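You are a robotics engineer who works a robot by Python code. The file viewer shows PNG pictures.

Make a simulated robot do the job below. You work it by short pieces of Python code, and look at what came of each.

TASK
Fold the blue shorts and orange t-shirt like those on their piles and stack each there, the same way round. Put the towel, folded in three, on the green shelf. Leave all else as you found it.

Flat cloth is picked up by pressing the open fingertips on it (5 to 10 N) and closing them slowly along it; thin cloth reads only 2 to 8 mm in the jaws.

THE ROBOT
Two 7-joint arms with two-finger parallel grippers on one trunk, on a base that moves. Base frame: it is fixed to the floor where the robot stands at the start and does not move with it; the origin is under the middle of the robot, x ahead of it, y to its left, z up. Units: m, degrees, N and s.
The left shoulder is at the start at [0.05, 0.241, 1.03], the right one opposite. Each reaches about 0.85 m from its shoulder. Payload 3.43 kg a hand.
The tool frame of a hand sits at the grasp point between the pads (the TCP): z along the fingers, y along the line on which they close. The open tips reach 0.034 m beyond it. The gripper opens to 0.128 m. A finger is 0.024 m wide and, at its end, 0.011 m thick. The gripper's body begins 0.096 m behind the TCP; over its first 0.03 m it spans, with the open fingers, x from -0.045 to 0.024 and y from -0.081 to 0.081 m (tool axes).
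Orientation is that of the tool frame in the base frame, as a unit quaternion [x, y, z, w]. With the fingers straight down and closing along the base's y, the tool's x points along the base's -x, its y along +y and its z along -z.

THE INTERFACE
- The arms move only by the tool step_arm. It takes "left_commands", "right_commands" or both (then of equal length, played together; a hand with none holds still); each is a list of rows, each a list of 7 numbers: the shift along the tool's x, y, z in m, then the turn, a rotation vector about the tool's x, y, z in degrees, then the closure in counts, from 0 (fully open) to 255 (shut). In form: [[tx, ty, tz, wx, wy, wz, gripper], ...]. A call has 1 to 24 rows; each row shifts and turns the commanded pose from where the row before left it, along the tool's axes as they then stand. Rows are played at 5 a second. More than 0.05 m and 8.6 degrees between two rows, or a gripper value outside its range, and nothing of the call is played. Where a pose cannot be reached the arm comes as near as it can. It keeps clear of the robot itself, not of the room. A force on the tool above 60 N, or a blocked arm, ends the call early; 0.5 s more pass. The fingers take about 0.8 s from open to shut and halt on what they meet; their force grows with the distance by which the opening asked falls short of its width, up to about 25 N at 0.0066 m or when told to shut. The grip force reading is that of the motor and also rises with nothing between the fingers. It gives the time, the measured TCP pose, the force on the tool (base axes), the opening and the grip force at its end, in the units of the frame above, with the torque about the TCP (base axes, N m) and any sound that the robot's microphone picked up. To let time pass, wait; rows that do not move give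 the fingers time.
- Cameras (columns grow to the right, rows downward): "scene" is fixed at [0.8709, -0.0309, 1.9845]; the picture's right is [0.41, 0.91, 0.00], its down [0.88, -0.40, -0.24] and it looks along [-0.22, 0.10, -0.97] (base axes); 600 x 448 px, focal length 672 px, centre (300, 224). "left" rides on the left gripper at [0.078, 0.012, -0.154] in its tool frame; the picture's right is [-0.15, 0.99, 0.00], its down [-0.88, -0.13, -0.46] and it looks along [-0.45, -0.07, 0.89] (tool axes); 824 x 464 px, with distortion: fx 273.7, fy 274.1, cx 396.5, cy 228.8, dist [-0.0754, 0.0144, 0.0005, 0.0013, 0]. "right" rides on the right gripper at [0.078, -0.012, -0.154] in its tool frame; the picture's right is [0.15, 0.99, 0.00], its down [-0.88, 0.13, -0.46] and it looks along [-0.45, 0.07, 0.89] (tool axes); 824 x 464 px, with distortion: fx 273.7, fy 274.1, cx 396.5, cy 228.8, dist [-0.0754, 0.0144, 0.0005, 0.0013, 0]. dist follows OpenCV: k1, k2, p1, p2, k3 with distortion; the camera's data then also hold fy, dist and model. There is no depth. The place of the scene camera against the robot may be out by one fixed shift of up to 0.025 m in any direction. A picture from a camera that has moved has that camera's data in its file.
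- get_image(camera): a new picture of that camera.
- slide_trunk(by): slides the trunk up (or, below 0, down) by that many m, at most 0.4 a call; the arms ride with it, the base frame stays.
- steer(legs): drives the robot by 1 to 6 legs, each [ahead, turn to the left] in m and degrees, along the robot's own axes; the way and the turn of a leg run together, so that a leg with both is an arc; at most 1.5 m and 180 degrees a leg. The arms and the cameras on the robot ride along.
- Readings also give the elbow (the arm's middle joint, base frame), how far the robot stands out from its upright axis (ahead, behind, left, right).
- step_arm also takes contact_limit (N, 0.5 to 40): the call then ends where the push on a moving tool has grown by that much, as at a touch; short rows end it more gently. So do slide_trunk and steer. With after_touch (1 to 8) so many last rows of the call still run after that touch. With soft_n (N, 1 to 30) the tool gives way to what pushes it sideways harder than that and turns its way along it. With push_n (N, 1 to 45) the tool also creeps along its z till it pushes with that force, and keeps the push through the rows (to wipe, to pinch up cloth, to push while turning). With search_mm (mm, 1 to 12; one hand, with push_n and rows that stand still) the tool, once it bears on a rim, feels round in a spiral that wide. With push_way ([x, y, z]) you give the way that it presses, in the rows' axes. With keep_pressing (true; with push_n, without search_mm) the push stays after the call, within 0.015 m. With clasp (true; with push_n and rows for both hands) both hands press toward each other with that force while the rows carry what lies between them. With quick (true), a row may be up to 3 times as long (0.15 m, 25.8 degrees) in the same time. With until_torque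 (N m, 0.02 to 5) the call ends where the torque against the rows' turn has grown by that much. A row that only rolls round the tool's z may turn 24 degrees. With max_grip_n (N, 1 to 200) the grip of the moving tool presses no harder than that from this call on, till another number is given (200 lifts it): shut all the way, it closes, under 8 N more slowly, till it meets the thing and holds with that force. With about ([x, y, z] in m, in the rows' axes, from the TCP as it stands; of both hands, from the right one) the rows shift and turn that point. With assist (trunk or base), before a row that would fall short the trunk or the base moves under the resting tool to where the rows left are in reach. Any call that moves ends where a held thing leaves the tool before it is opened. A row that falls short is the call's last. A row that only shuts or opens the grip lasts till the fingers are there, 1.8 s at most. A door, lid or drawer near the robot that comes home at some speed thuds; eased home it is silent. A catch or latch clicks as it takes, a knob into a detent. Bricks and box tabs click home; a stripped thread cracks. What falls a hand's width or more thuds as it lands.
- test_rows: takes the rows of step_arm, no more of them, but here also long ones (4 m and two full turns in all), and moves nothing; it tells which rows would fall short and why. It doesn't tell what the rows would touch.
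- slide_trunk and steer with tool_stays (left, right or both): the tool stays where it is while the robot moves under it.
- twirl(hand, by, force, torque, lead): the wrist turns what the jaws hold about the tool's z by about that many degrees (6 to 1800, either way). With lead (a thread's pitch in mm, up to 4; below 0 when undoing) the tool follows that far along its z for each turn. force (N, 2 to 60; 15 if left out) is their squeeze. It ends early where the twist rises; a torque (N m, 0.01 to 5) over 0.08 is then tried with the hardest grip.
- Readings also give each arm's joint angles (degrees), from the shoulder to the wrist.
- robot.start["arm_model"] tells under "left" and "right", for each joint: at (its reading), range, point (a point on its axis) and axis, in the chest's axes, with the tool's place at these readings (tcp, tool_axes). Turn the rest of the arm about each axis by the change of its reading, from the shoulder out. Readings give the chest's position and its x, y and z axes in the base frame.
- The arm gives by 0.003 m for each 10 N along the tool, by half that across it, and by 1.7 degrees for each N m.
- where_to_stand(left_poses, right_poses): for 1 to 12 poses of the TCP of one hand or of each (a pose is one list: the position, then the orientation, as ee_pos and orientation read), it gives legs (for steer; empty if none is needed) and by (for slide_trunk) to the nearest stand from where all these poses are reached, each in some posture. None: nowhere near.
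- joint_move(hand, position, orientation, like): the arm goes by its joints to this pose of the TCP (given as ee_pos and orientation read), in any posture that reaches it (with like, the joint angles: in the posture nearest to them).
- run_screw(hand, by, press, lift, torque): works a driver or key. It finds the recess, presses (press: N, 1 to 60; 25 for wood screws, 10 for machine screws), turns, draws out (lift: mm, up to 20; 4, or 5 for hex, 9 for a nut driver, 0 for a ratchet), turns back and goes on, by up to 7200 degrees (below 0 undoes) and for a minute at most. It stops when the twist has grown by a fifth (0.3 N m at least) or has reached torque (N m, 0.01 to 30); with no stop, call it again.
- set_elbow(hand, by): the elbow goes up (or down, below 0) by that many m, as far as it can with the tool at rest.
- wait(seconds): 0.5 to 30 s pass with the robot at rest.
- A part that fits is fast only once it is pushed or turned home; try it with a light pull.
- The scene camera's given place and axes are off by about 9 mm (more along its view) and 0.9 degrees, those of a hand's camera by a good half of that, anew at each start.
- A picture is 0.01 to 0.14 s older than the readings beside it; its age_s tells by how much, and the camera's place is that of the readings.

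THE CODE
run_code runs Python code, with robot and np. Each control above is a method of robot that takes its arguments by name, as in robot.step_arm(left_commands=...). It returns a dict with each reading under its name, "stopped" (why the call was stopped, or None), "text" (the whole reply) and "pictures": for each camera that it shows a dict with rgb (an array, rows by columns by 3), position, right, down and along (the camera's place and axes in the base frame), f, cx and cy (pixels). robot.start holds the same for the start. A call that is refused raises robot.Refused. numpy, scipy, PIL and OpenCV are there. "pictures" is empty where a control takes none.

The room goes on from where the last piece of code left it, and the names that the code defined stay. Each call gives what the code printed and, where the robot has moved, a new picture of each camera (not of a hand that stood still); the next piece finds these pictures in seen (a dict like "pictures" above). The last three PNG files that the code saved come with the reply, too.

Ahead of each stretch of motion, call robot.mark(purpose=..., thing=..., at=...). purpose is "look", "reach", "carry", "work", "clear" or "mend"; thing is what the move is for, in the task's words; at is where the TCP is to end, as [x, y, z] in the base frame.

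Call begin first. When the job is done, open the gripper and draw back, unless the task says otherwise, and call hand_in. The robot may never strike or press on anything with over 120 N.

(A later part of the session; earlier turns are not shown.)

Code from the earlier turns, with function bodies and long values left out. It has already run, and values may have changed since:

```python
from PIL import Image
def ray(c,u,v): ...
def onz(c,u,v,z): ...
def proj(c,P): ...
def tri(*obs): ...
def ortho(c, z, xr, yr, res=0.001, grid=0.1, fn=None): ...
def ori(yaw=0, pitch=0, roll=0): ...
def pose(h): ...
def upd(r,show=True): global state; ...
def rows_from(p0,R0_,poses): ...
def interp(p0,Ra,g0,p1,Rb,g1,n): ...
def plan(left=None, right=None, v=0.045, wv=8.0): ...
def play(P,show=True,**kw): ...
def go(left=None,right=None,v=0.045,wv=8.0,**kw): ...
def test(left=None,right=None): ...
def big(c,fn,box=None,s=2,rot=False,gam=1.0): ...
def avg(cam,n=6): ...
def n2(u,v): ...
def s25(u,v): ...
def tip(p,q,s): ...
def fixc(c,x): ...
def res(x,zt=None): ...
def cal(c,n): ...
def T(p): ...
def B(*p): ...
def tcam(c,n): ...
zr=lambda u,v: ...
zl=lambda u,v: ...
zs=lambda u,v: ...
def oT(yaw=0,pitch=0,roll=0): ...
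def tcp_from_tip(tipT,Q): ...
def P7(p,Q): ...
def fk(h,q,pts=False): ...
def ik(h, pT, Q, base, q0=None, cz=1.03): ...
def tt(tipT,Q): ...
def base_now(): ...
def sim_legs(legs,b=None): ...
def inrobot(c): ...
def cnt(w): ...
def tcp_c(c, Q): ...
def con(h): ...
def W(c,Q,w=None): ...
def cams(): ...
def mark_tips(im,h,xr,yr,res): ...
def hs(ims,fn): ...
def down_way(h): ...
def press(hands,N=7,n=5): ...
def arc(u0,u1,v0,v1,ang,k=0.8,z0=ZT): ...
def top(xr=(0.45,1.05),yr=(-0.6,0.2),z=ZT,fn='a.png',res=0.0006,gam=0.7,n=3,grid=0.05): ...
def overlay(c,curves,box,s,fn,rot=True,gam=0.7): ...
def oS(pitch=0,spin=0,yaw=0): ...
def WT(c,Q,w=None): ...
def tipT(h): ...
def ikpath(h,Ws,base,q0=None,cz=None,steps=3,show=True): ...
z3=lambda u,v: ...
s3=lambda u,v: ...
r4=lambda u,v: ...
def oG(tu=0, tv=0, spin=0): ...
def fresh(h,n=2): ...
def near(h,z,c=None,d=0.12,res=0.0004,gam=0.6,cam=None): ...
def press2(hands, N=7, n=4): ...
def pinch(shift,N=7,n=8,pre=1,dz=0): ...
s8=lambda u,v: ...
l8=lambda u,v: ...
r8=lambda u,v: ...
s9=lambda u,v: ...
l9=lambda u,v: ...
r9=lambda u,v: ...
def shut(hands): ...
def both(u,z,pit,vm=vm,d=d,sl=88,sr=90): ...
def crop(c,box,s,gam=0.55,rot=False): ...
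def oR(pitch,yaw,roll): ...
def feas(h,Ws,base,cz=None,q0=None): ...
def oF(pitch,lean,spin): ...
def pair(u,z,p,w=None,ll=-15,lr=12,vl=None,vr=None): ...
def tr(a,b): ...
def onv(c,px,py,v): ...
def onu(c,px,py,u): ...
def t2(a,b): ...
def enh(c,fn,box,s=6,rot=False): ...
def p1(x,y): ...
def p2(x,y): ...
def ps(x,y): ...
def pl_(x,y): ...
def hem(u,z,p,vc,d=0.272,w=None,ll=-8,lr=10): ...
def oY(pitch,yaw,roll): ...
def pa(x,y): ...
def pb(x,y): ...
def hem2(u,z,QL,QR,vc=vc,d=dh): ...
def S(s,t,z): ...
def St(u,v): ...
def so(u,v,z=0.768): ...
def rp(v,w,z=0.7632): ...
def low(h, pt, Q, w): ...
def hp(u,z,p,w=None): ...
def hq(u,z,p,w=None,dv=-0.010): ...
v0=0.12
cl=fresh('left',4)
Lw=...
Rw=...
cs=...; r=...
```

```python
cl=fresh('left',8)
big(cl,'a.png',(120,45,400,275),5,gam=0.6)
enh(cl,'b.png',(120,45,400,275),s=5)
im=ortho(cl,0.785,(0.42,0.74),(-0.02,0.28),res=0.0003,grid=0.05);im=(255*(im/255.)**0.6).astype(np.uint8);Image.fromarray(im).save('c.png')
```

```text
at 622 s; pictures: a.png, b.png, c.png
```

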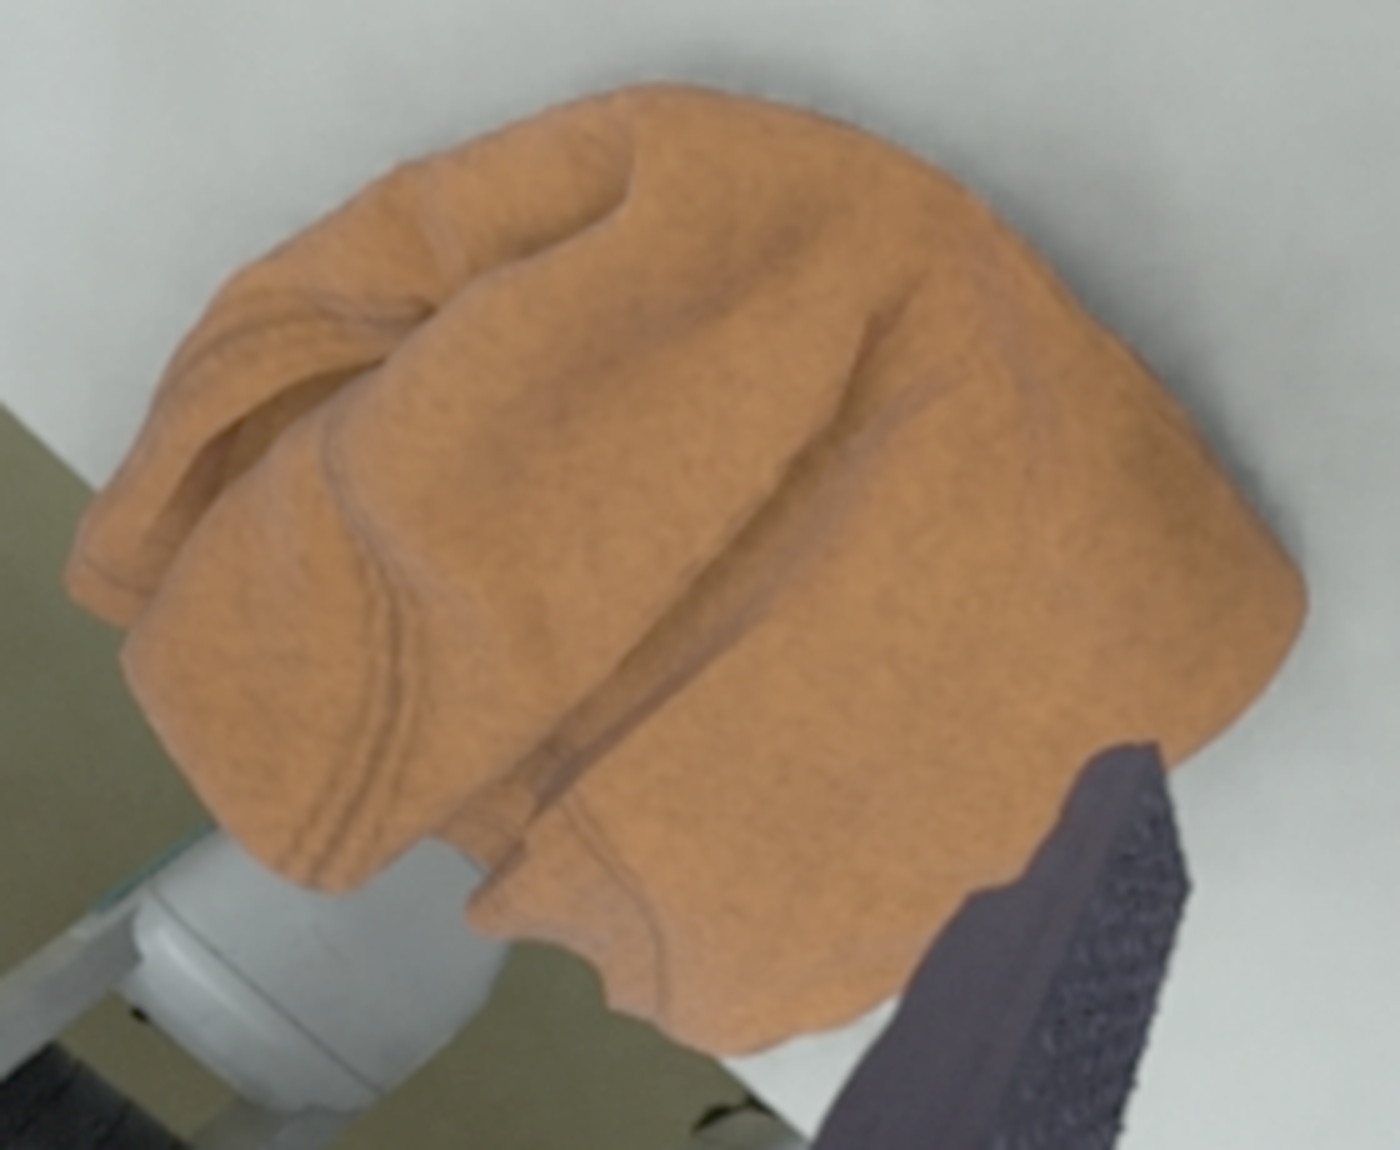

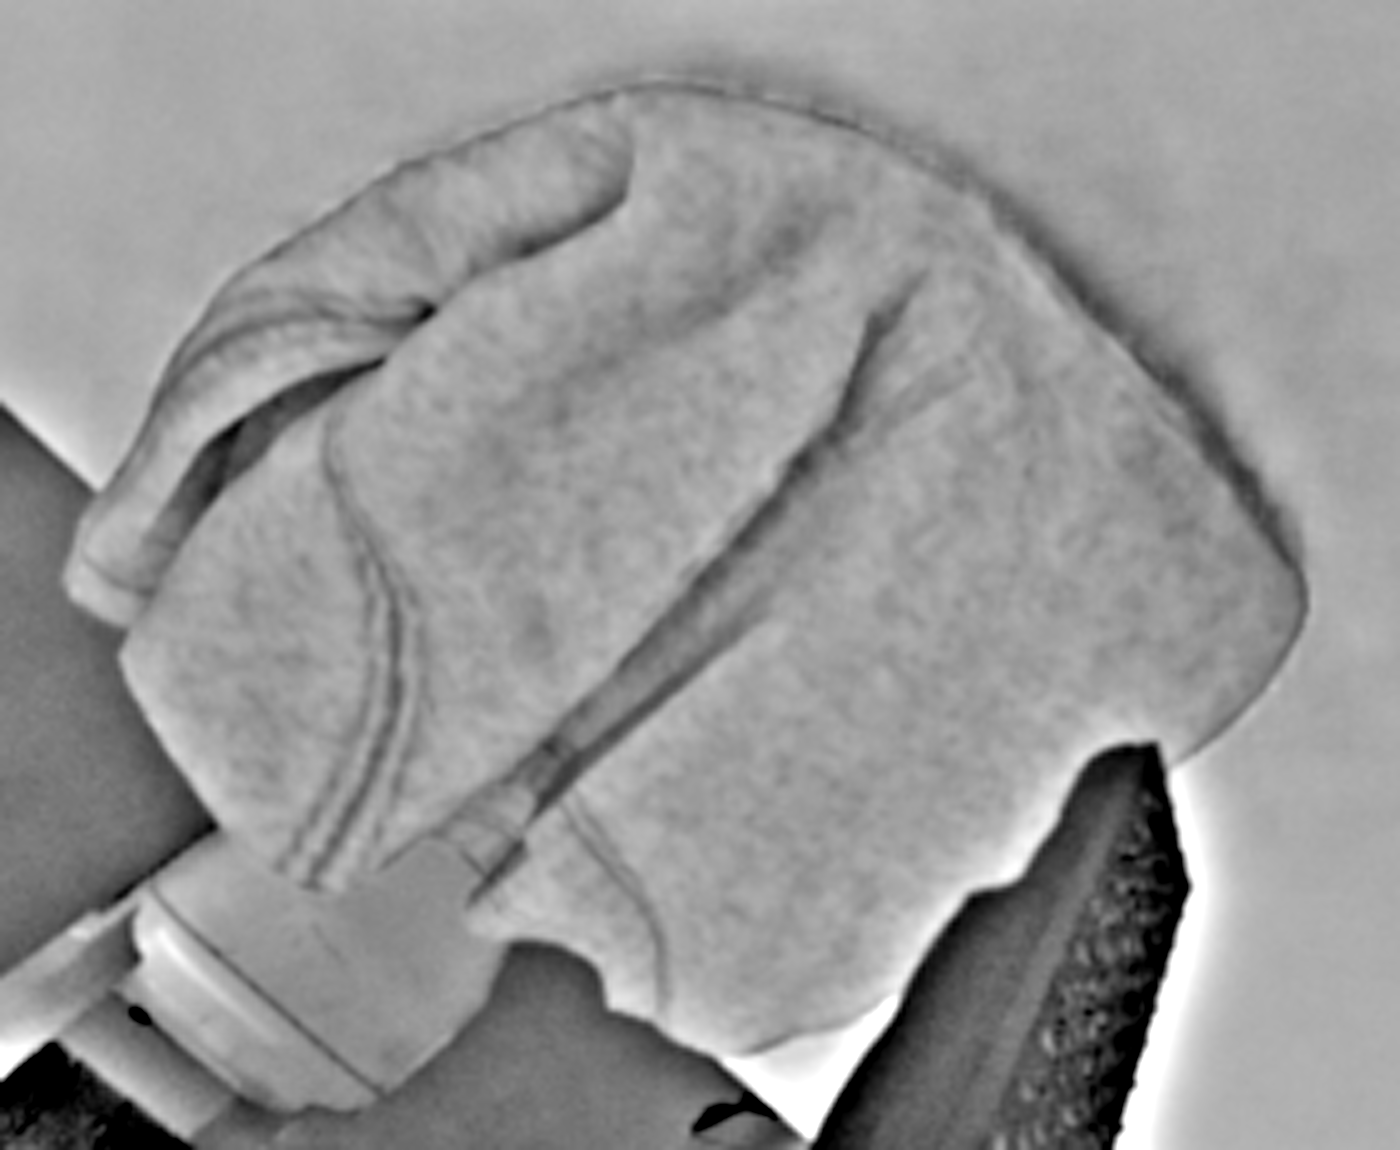

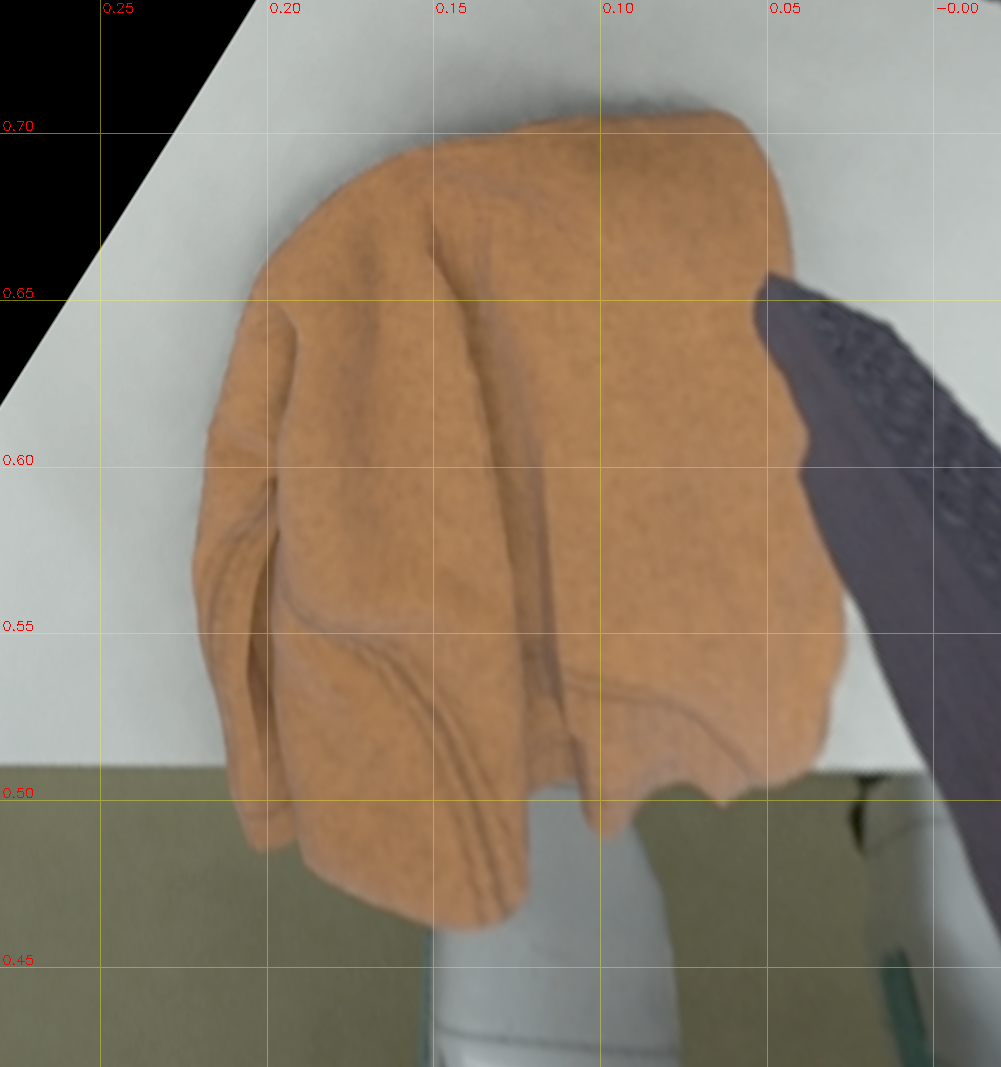

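```python
robot.mark(purpose='mend',thing='orange t-shirt',at=list(map(float,B(0.44,0.09,0.81))))
r=robot.steer(legs=[[-0.18,17]]);upd(r);print(base_now(),tipT('left'),tipT('right'))
QL=oF(56,-18,-90);QR=oF(56,20,90)
Lw=[WT([0.44,0.18,0.88],oF(30,-14,-92),0.06),WT([0.425,0.142,0.82],QL,0.06)]
Rw=[WT([0.44,-0.04,0.88],oF(30,15,88),0.06),WT([0.43,0.030,0.80],QR,0.06)]
r=test(Lw,Rw)
if 'every row is in reach' in r['text']:
    r=go(Lw,Rw,v=0.035)
    cr=fresh('right',4);big(cr,'b.png',(230,60,570,330),4,gam=0.8)
    cl=fresh('left',6);big(cl,'c.png',(230,60,570,330),4,gam=0.65)
    cs=top((0.38,0.78),(-0.08,0.32),z=0.790,res=0.0004,n=6)
```

```text
t 624.1 stopped None
  left [0.4544, 0.2735, 0.9235] [0.69, 0.72, -0.028, 0.066] F [-0.2, 1.4, -0.3] w 0.0609 gf 0.0
  right [0.5257, -0.079, 0.9235] [0.723, -0.687, -0.065, -0.027] F [0.6, -2.3, -2.4] w 0.0605 gf 0.0
(np.float64(-0.009), np.float64(-0.058), 12.4) [0.4859 0.2111 0.8898] [ 0.5107 -0.1383  0.8898]
every row is in reach
t 626.9 stopped None
  left [0.3766, 0.2008, 0.8378] [0.633, 0.603, 0.257, 0.411] F [0.4, 0.5, -0.5] w 0.0609 gf 0.0
  right [0.3983, 0.0679, 0.8173] [0.704, -0.516, 0.193, -0.449] F [-1.0, -4.0, 0.2] w 0.0605 gf 0.1
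at 627 s; pictures: scene, right, left, b.png, c.png, a.png
```

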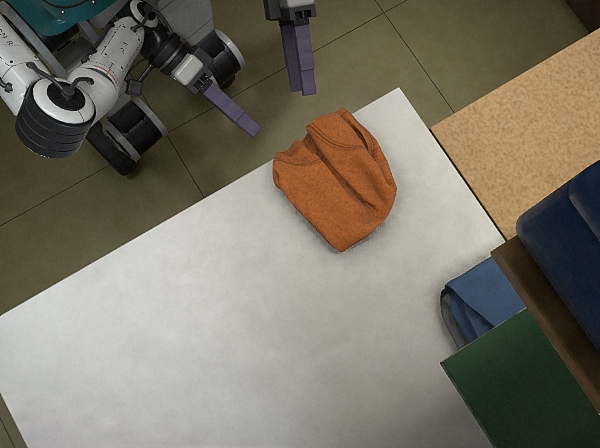

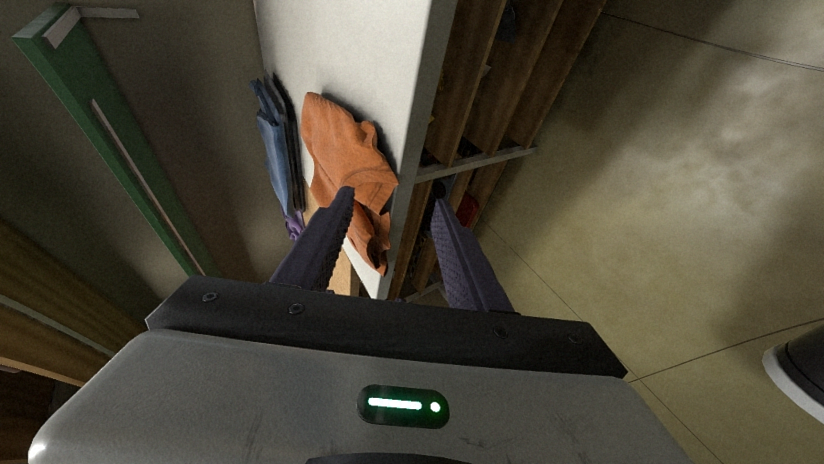

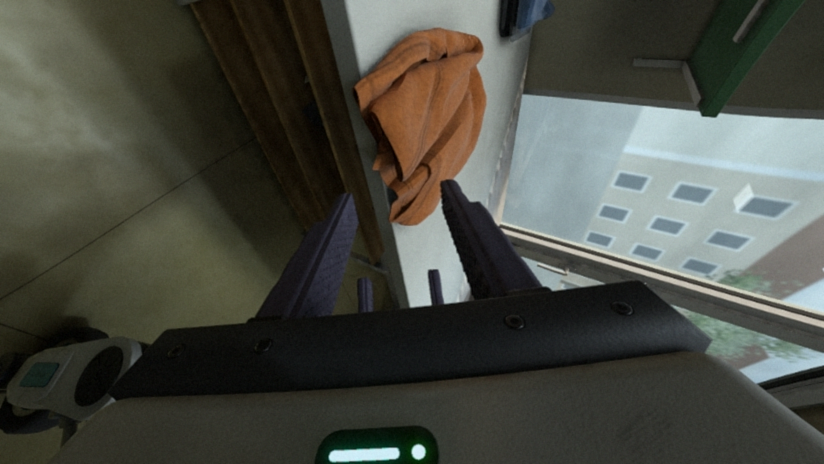

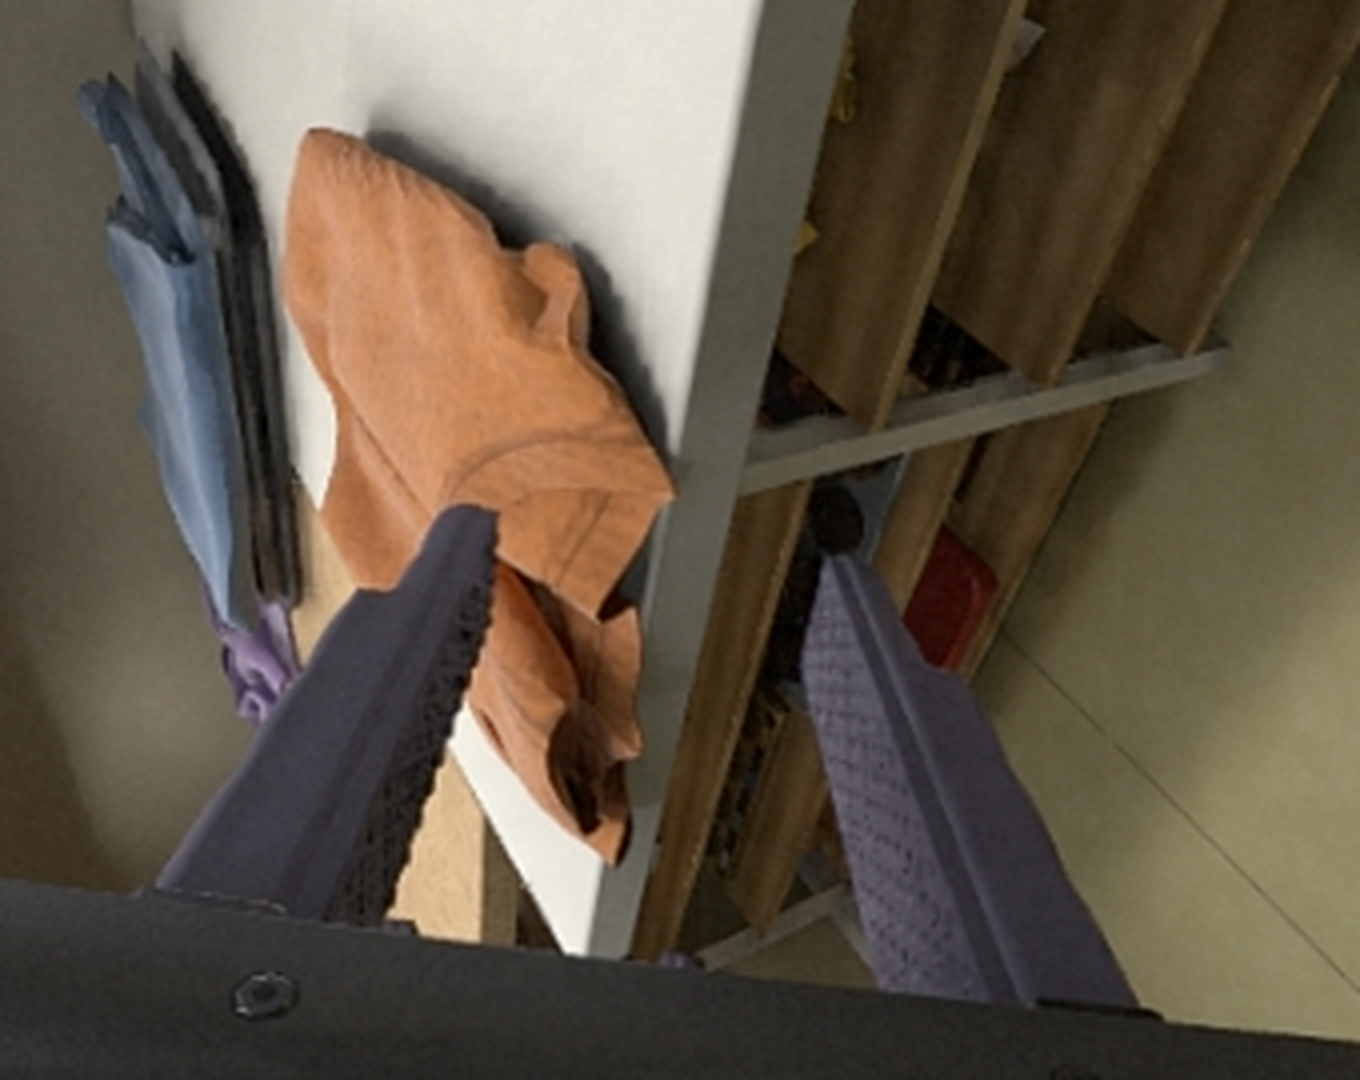

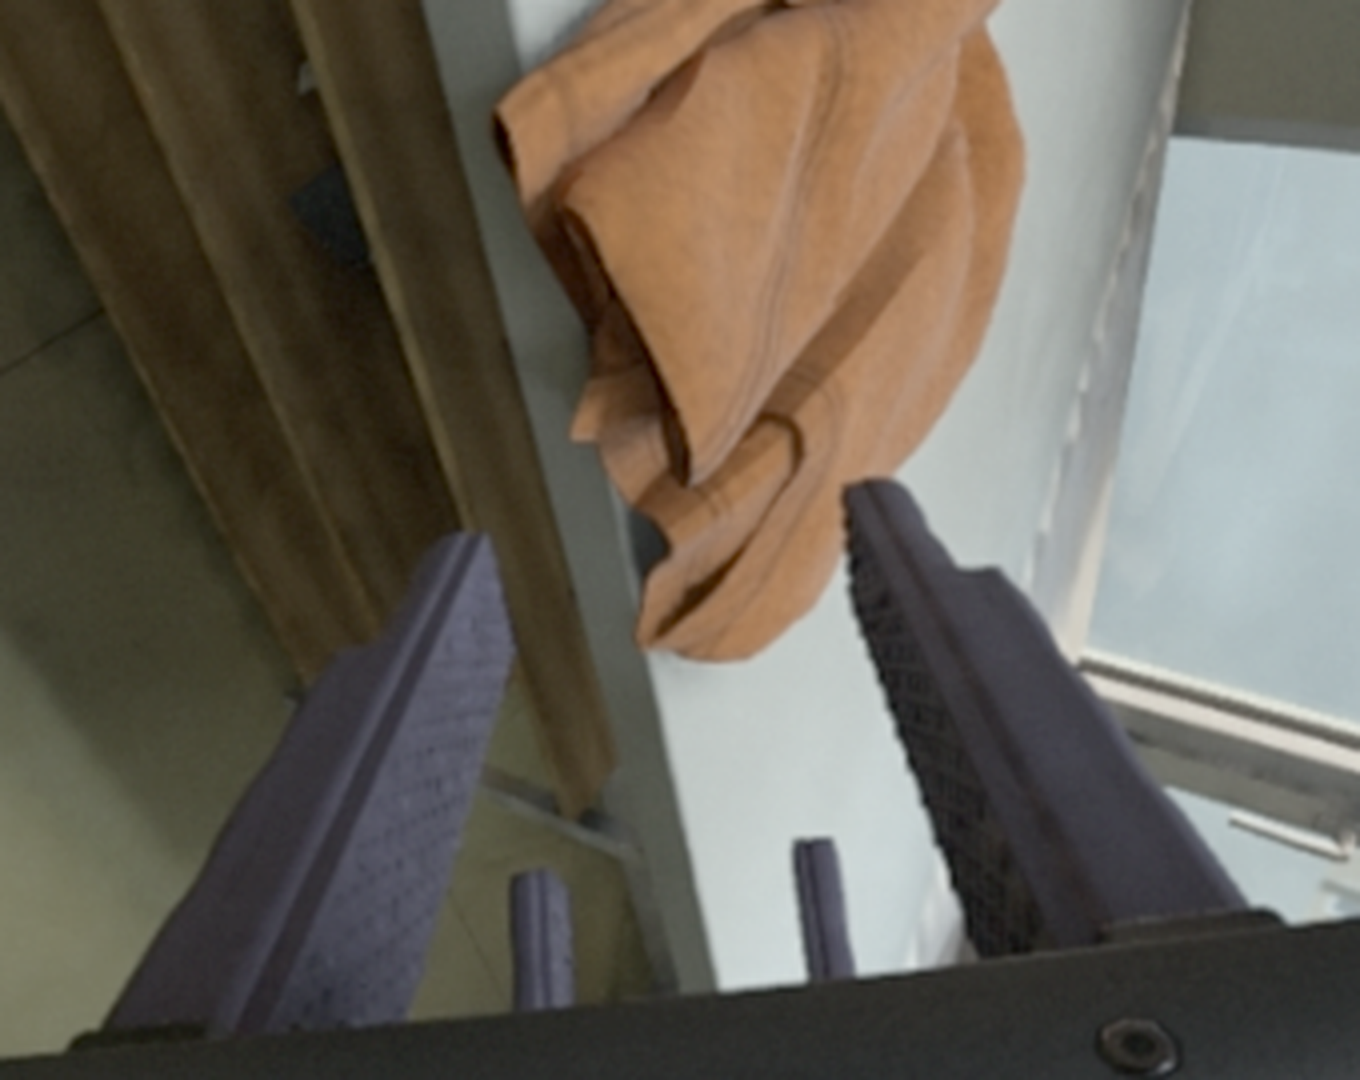

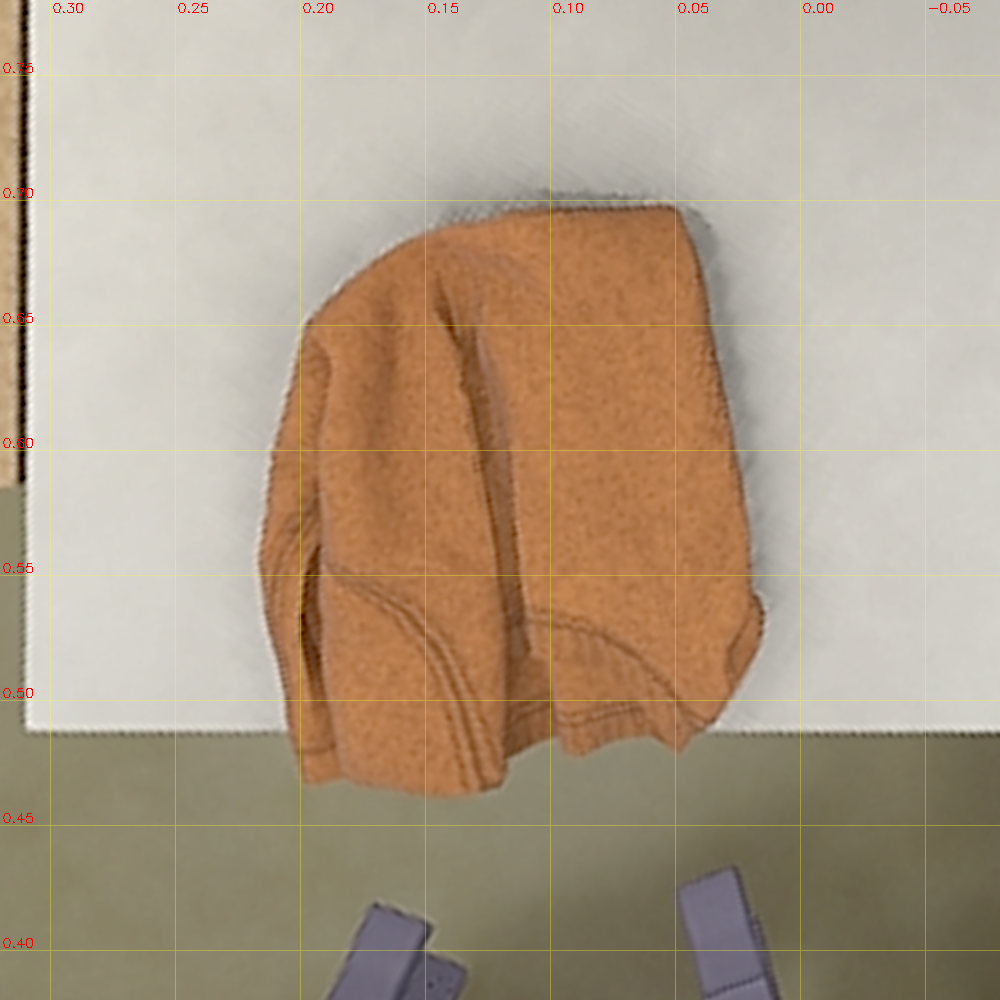

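```python
def so(u,v,z=0.79): return (cs,*proj(cs,np.array([[u,v,z]]))[0])
print('R neck',tri((cr,398.75,183),(cl,390.75,221.75),so(0.479,0.048)))
print('L seam',tri((cl,230+692/4,60+485/4),so(0.466,0.121)))
print('L lobe outer',tri((cl,230+568/4,60+210/4),so(0.468,0.185)))
print('L neck',tri((cl,373.75,168.75),(cr,389.5,248.75)),tri((cl,373.75,168.75),(cr,389,212.5)))
print('hem L',tri((cl,230+497/4,60+108/4),so(0.466,0.198)))
print('R shoulder',tri((cr,230+612/4,60+385/4),so(0.492,0.034)))
```

```text
R neck (array([0.4748, 0.0529, 0.7597]), [0.0035, 0.0048, 0.0053])
L seam (array([0.4689, 0.1235, 0.7913]), [0.0037, 0.0037])
L lobe outer (array([0.4643, 0.1901, 0.7766]), [0.0015, 0.0015])
L neck (array([0.4651, 0.1373, 0.7637]), [0.0012, 0.0012]) (array([0.4956, 0.1146, 0.7437]), [0.0045, 0.0045])
hem L (array([0.4601, 0.208 , 0.7676]), [0.0037, 0.0037])
R shoulder (array([0.4893, 0.0318, 0.7713]), [0.0057, 0.0057])
at 627 s; pictures: none, as the robot has not moved
```

```python
QL=oF(14,-16,-90);QR=oF(14,16,90)
Lw=[W([0.46,0.146,0.84],oF(30,-17,-90),0.05),W([0.482,0.146,0.815],QL,0.05),W([0.482,0.146,0.782],QL,0.05)]+[W([0.482+0.0012*i,0.146,0.782-0.0006*i],QL,0.05*(1-i/6)) for i in range(1,7)]+[W([0.4905,0.146,0.779],QL,0),W([0.4915,0.146,0.780],QL,0),W([0.4925,0.146,0.782],QL,0)]
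Rw=[W([0.465,0.04,0.835],oF(30,18,90),0.04),W([0.497,0.042,0.81],QR,0.04),W([0.497,0.042,0.771],QR,0.04)]+[W([0.497+0.0012*i,0.042,0.771-0.0006*i],QR,0.04*(1-i/6)) for i in range(1,7)]+[W([0.5055,0.042,0.768],QR,0),W([0.5065,0.042,0.769],QR,0),W([0.5075,0.042,0.771],QR,0)]
r=test(Lw,Rw)
if 'every row is in reach' in r['text']:
    r=go(Lw[:3],Rw[:3],v=[0.03,0.02,0.01])
    cr=fresh('right',4);big(cr,'b.png',(230,60,570,330),4,gam=0.8)
    cl=fresh('left',6);big(cl,'c.png',(230,60,570,330),4,gam=0.65)
```

```text
every row is in reach
t 629.6 stopped None
  left [0.4527, 0.2006, 0.817] [0.663, 0.726, -0.003, 0.183] F [0.3, 1.5, -1.3] w 0.05 gf 0.1
  right [0.4794, 0.1042, 0.8061] [0.749, -0.637, -0.025, -0.18] F [1.5, -2.3, 0.9] w 0.0401 gf 0.0
at 630 s; pictures: scene, right, left, b.png, c.png
```

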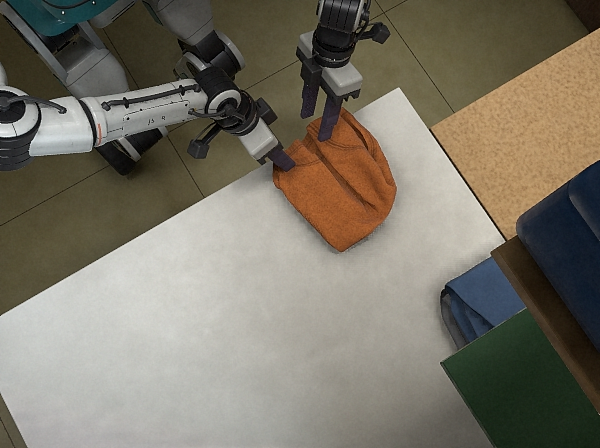

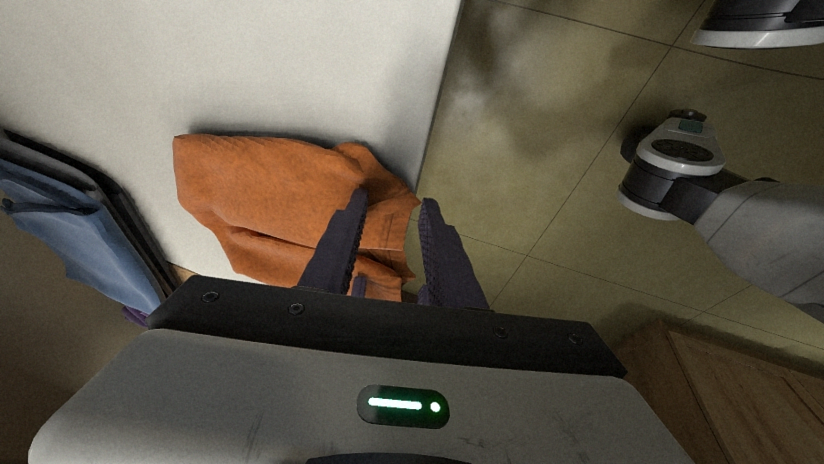

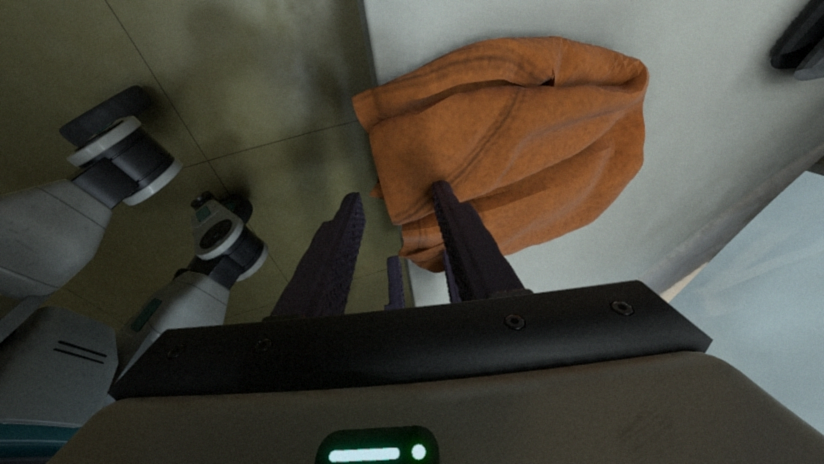

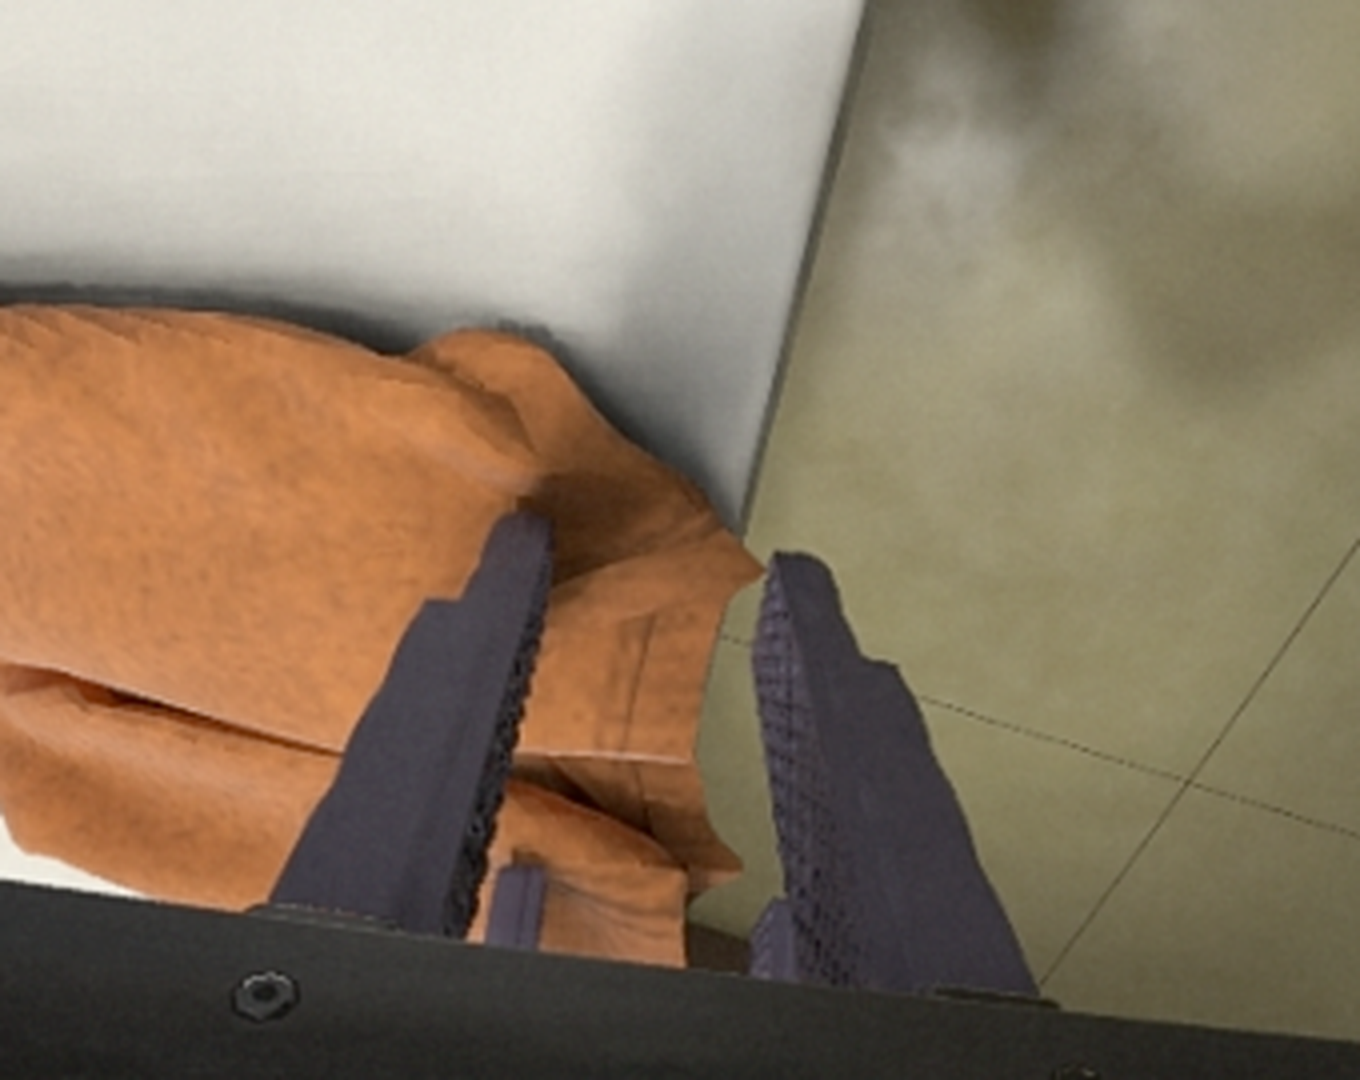

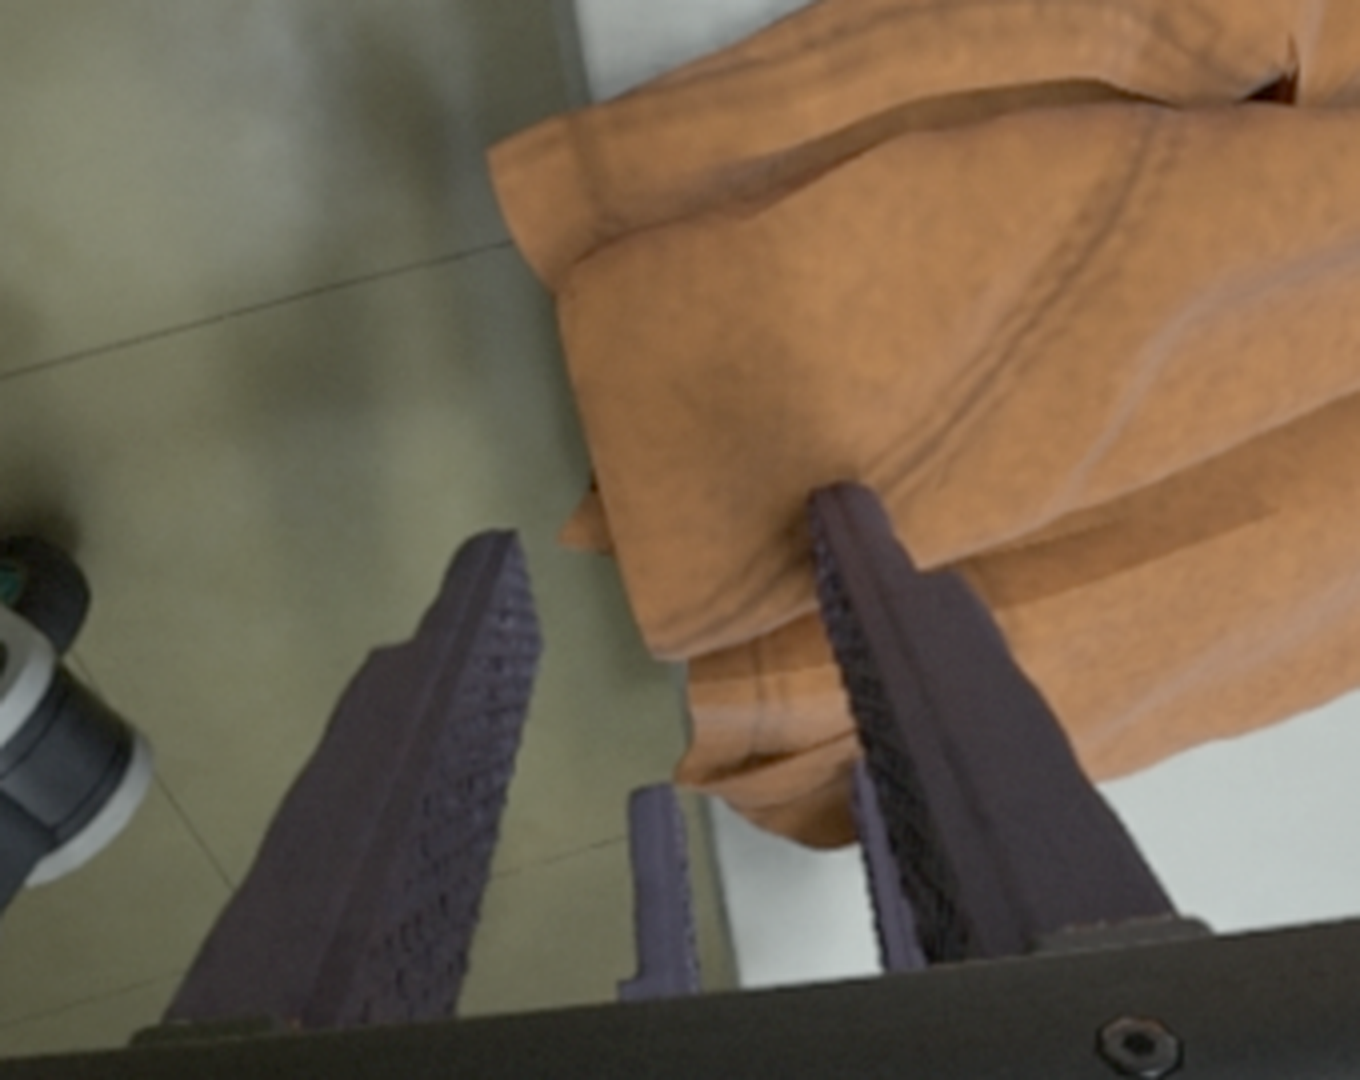

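```python
Lw=[W([0.482+0.0025*i,0.146,0.782-0.0009*i],QL,0.05*(1-i/6)) for i in range(1,7)]+[W([0.498,0.146,0.7772],QL,0),W([0.499,0.146,0.778],QL,0),W([0.500,0.146,0.780],QL,0),W([0.502,0.146,0.784],QL,0),W([0.515,0.165,0.84],oF(8,-14,-90),0)]
Rw=[W([0.497+0.0015*i,0.042,0.771-0.0008*i],QR,0.04*(1-i/6)) for i in range(1,7)]+[W([0.507,0.042,0.7668],QR,0),W([0.508,0.042,0.768],QR,0),W([0.509,0.042,0.770],QR,0),W([0.510,0.042,0.774],QR,0),W([0.522,0.025,0.835],oF(8,14,90),0)]
r=go(Lw,Rw,v=[0.01]*10+[0.015])
cr=fresh('right',4);big(cr,'b.png',(130,60,570,330),3,gam=0.8)
cl=fresh('left',6);big(cl,'c.png',(250,30,690,300),3,gam=0.65)
cs=top((0.38,0.78),(-0.08,0.32),z=0.790,res=0.0004,n=4)
```

```text
t 633.3 stopped None
  left [0.4859, 0.2225, 0.8759] [0.661, 0.737, -0.028, 0.138] F [0.1, 1.1, -1.8] w 0.0031 gf 25.1
  right [0.5098, 0.0913, 0.8711] [0.747, -0.65, -0.045, -0.132] F [-1.4, -0.8, -0.6] w 0.0 gf 19.5
at 634 s; pictures: scene, right, left, b.png, c.png, a.png
```

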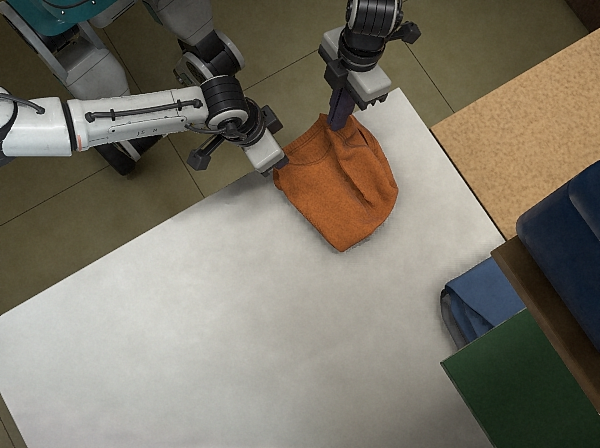

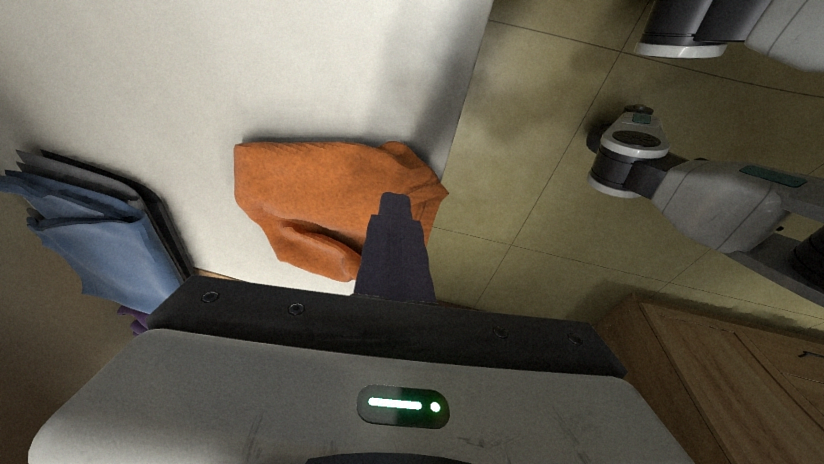

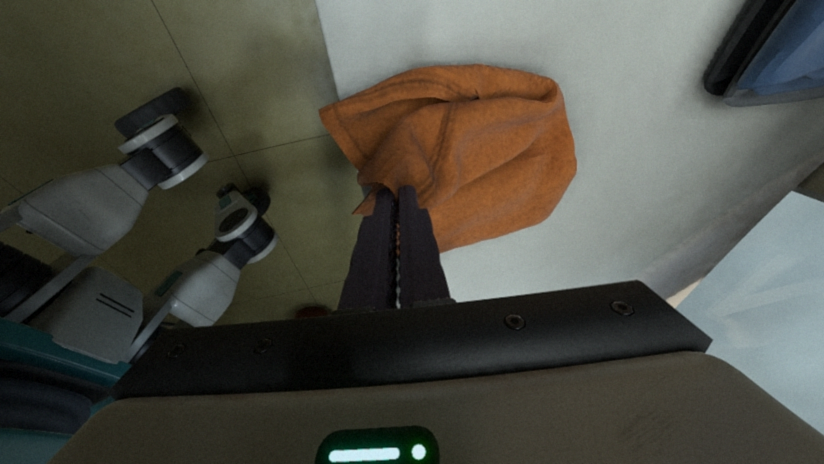

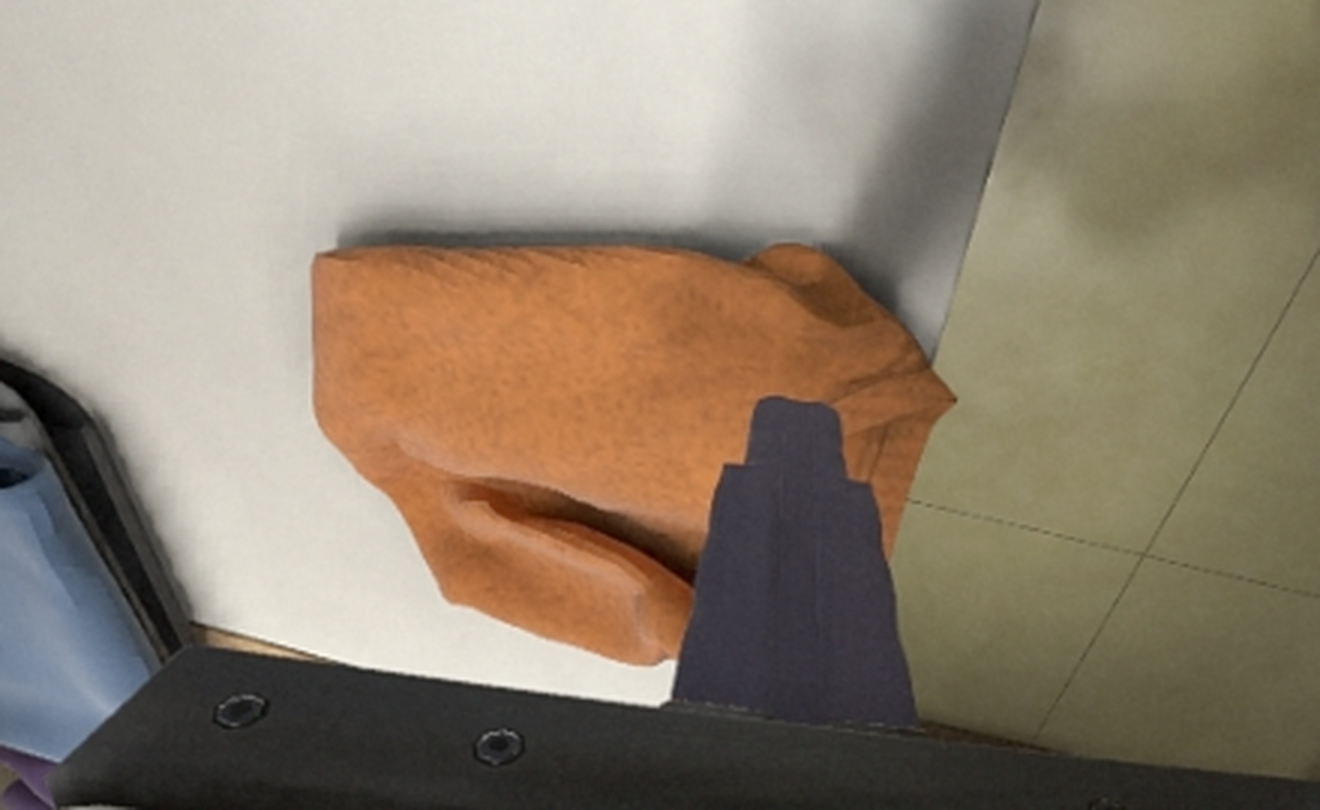

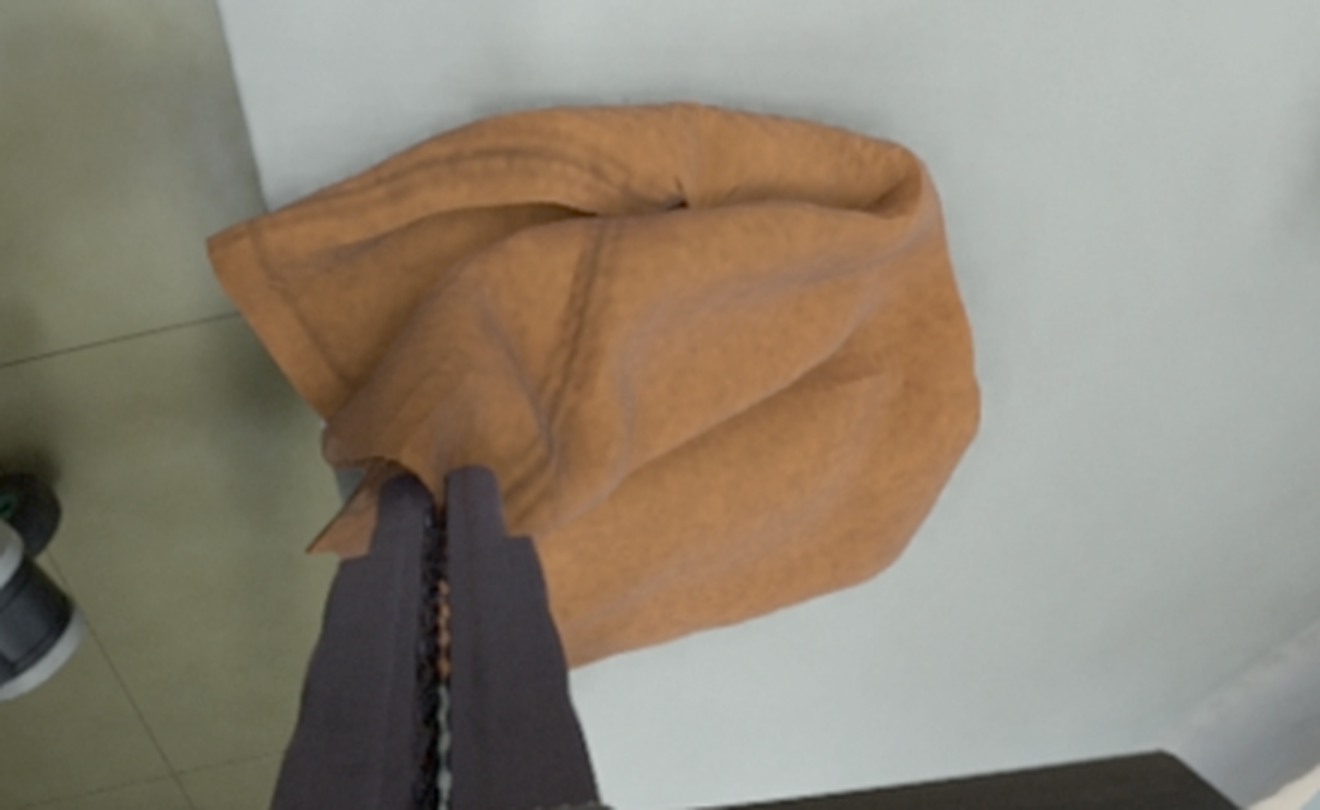

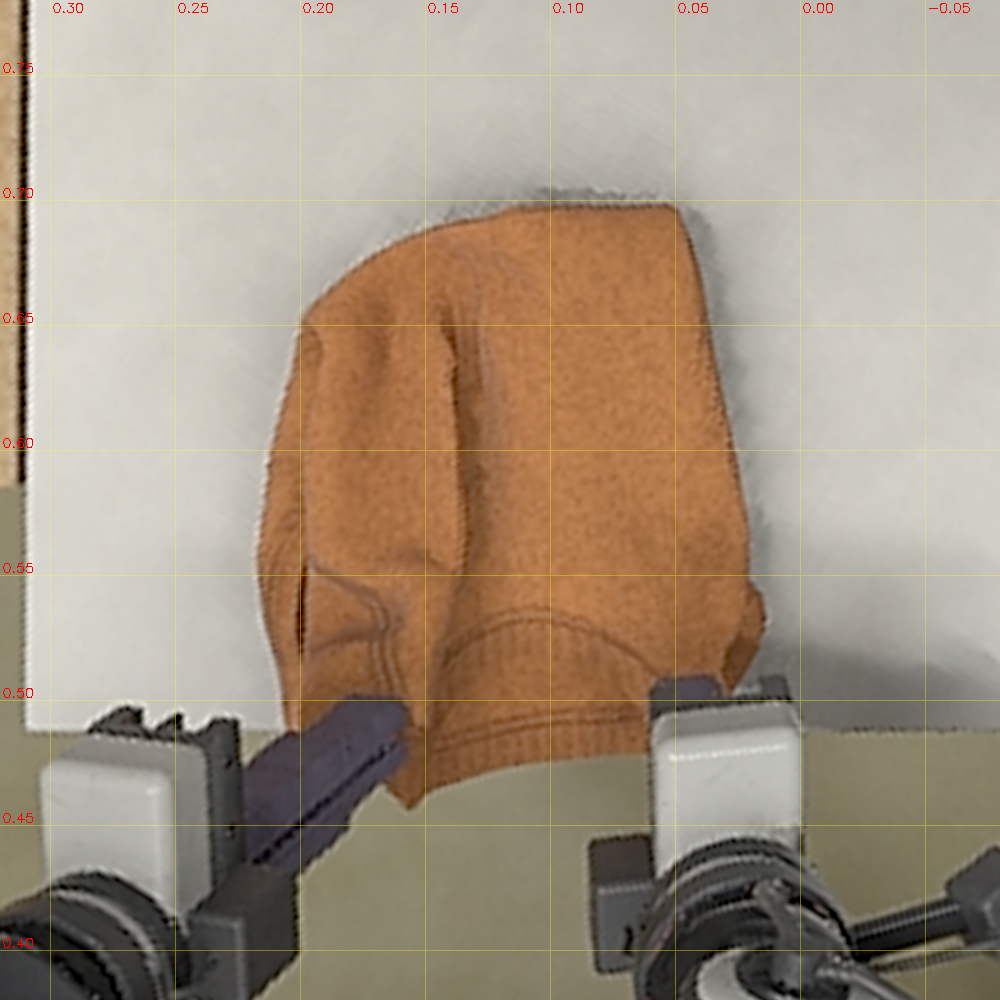

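```python
Lw=[W([0.505,0.19,0.89],oF(8,-20,-90),0),W([0.50,0.20,0.945],oF(8,-26,-90),0)]
Rw=[W([0.47,0.0,0.85],oF(25,20,90),0.04),W([0.43,-0.01,0.85],oF(45,22,90),0.06)]
r=test(Lw,Rw)
if 'every row is in reach' in r['text']:
    r=go(Lw,Rw,v=0.02)
    cr=fresh('right',4);big(cr,'b.png',(200,60,570,330),3.6,gam=0.8)
    cl=fresh('left',6);big(cl,'c.png',(250,30,690,300),3,gam=0.65)
    cs=top((0.38,0.78),(-0.08,0.32),z=0.790,res=0.0004,n=4)
```

```text
every row is in reach
t 635.9 stopped None
  left [0.4668, 0.2633, 0.9803] [0.657, 0.717, -0.098, 0.212] F [-1.0, 1.2, -0.5] w 0.0031 gf 24.8
  right [0.403, 0.0379, 0.875] [0.726, -0.547, 0.117, -0.4] F [-0.1, -1.6, 1.2] w 0.0598 gf 0.0
at 636 s; pictures: scene, right, left, b.png, c.png, a.png
```

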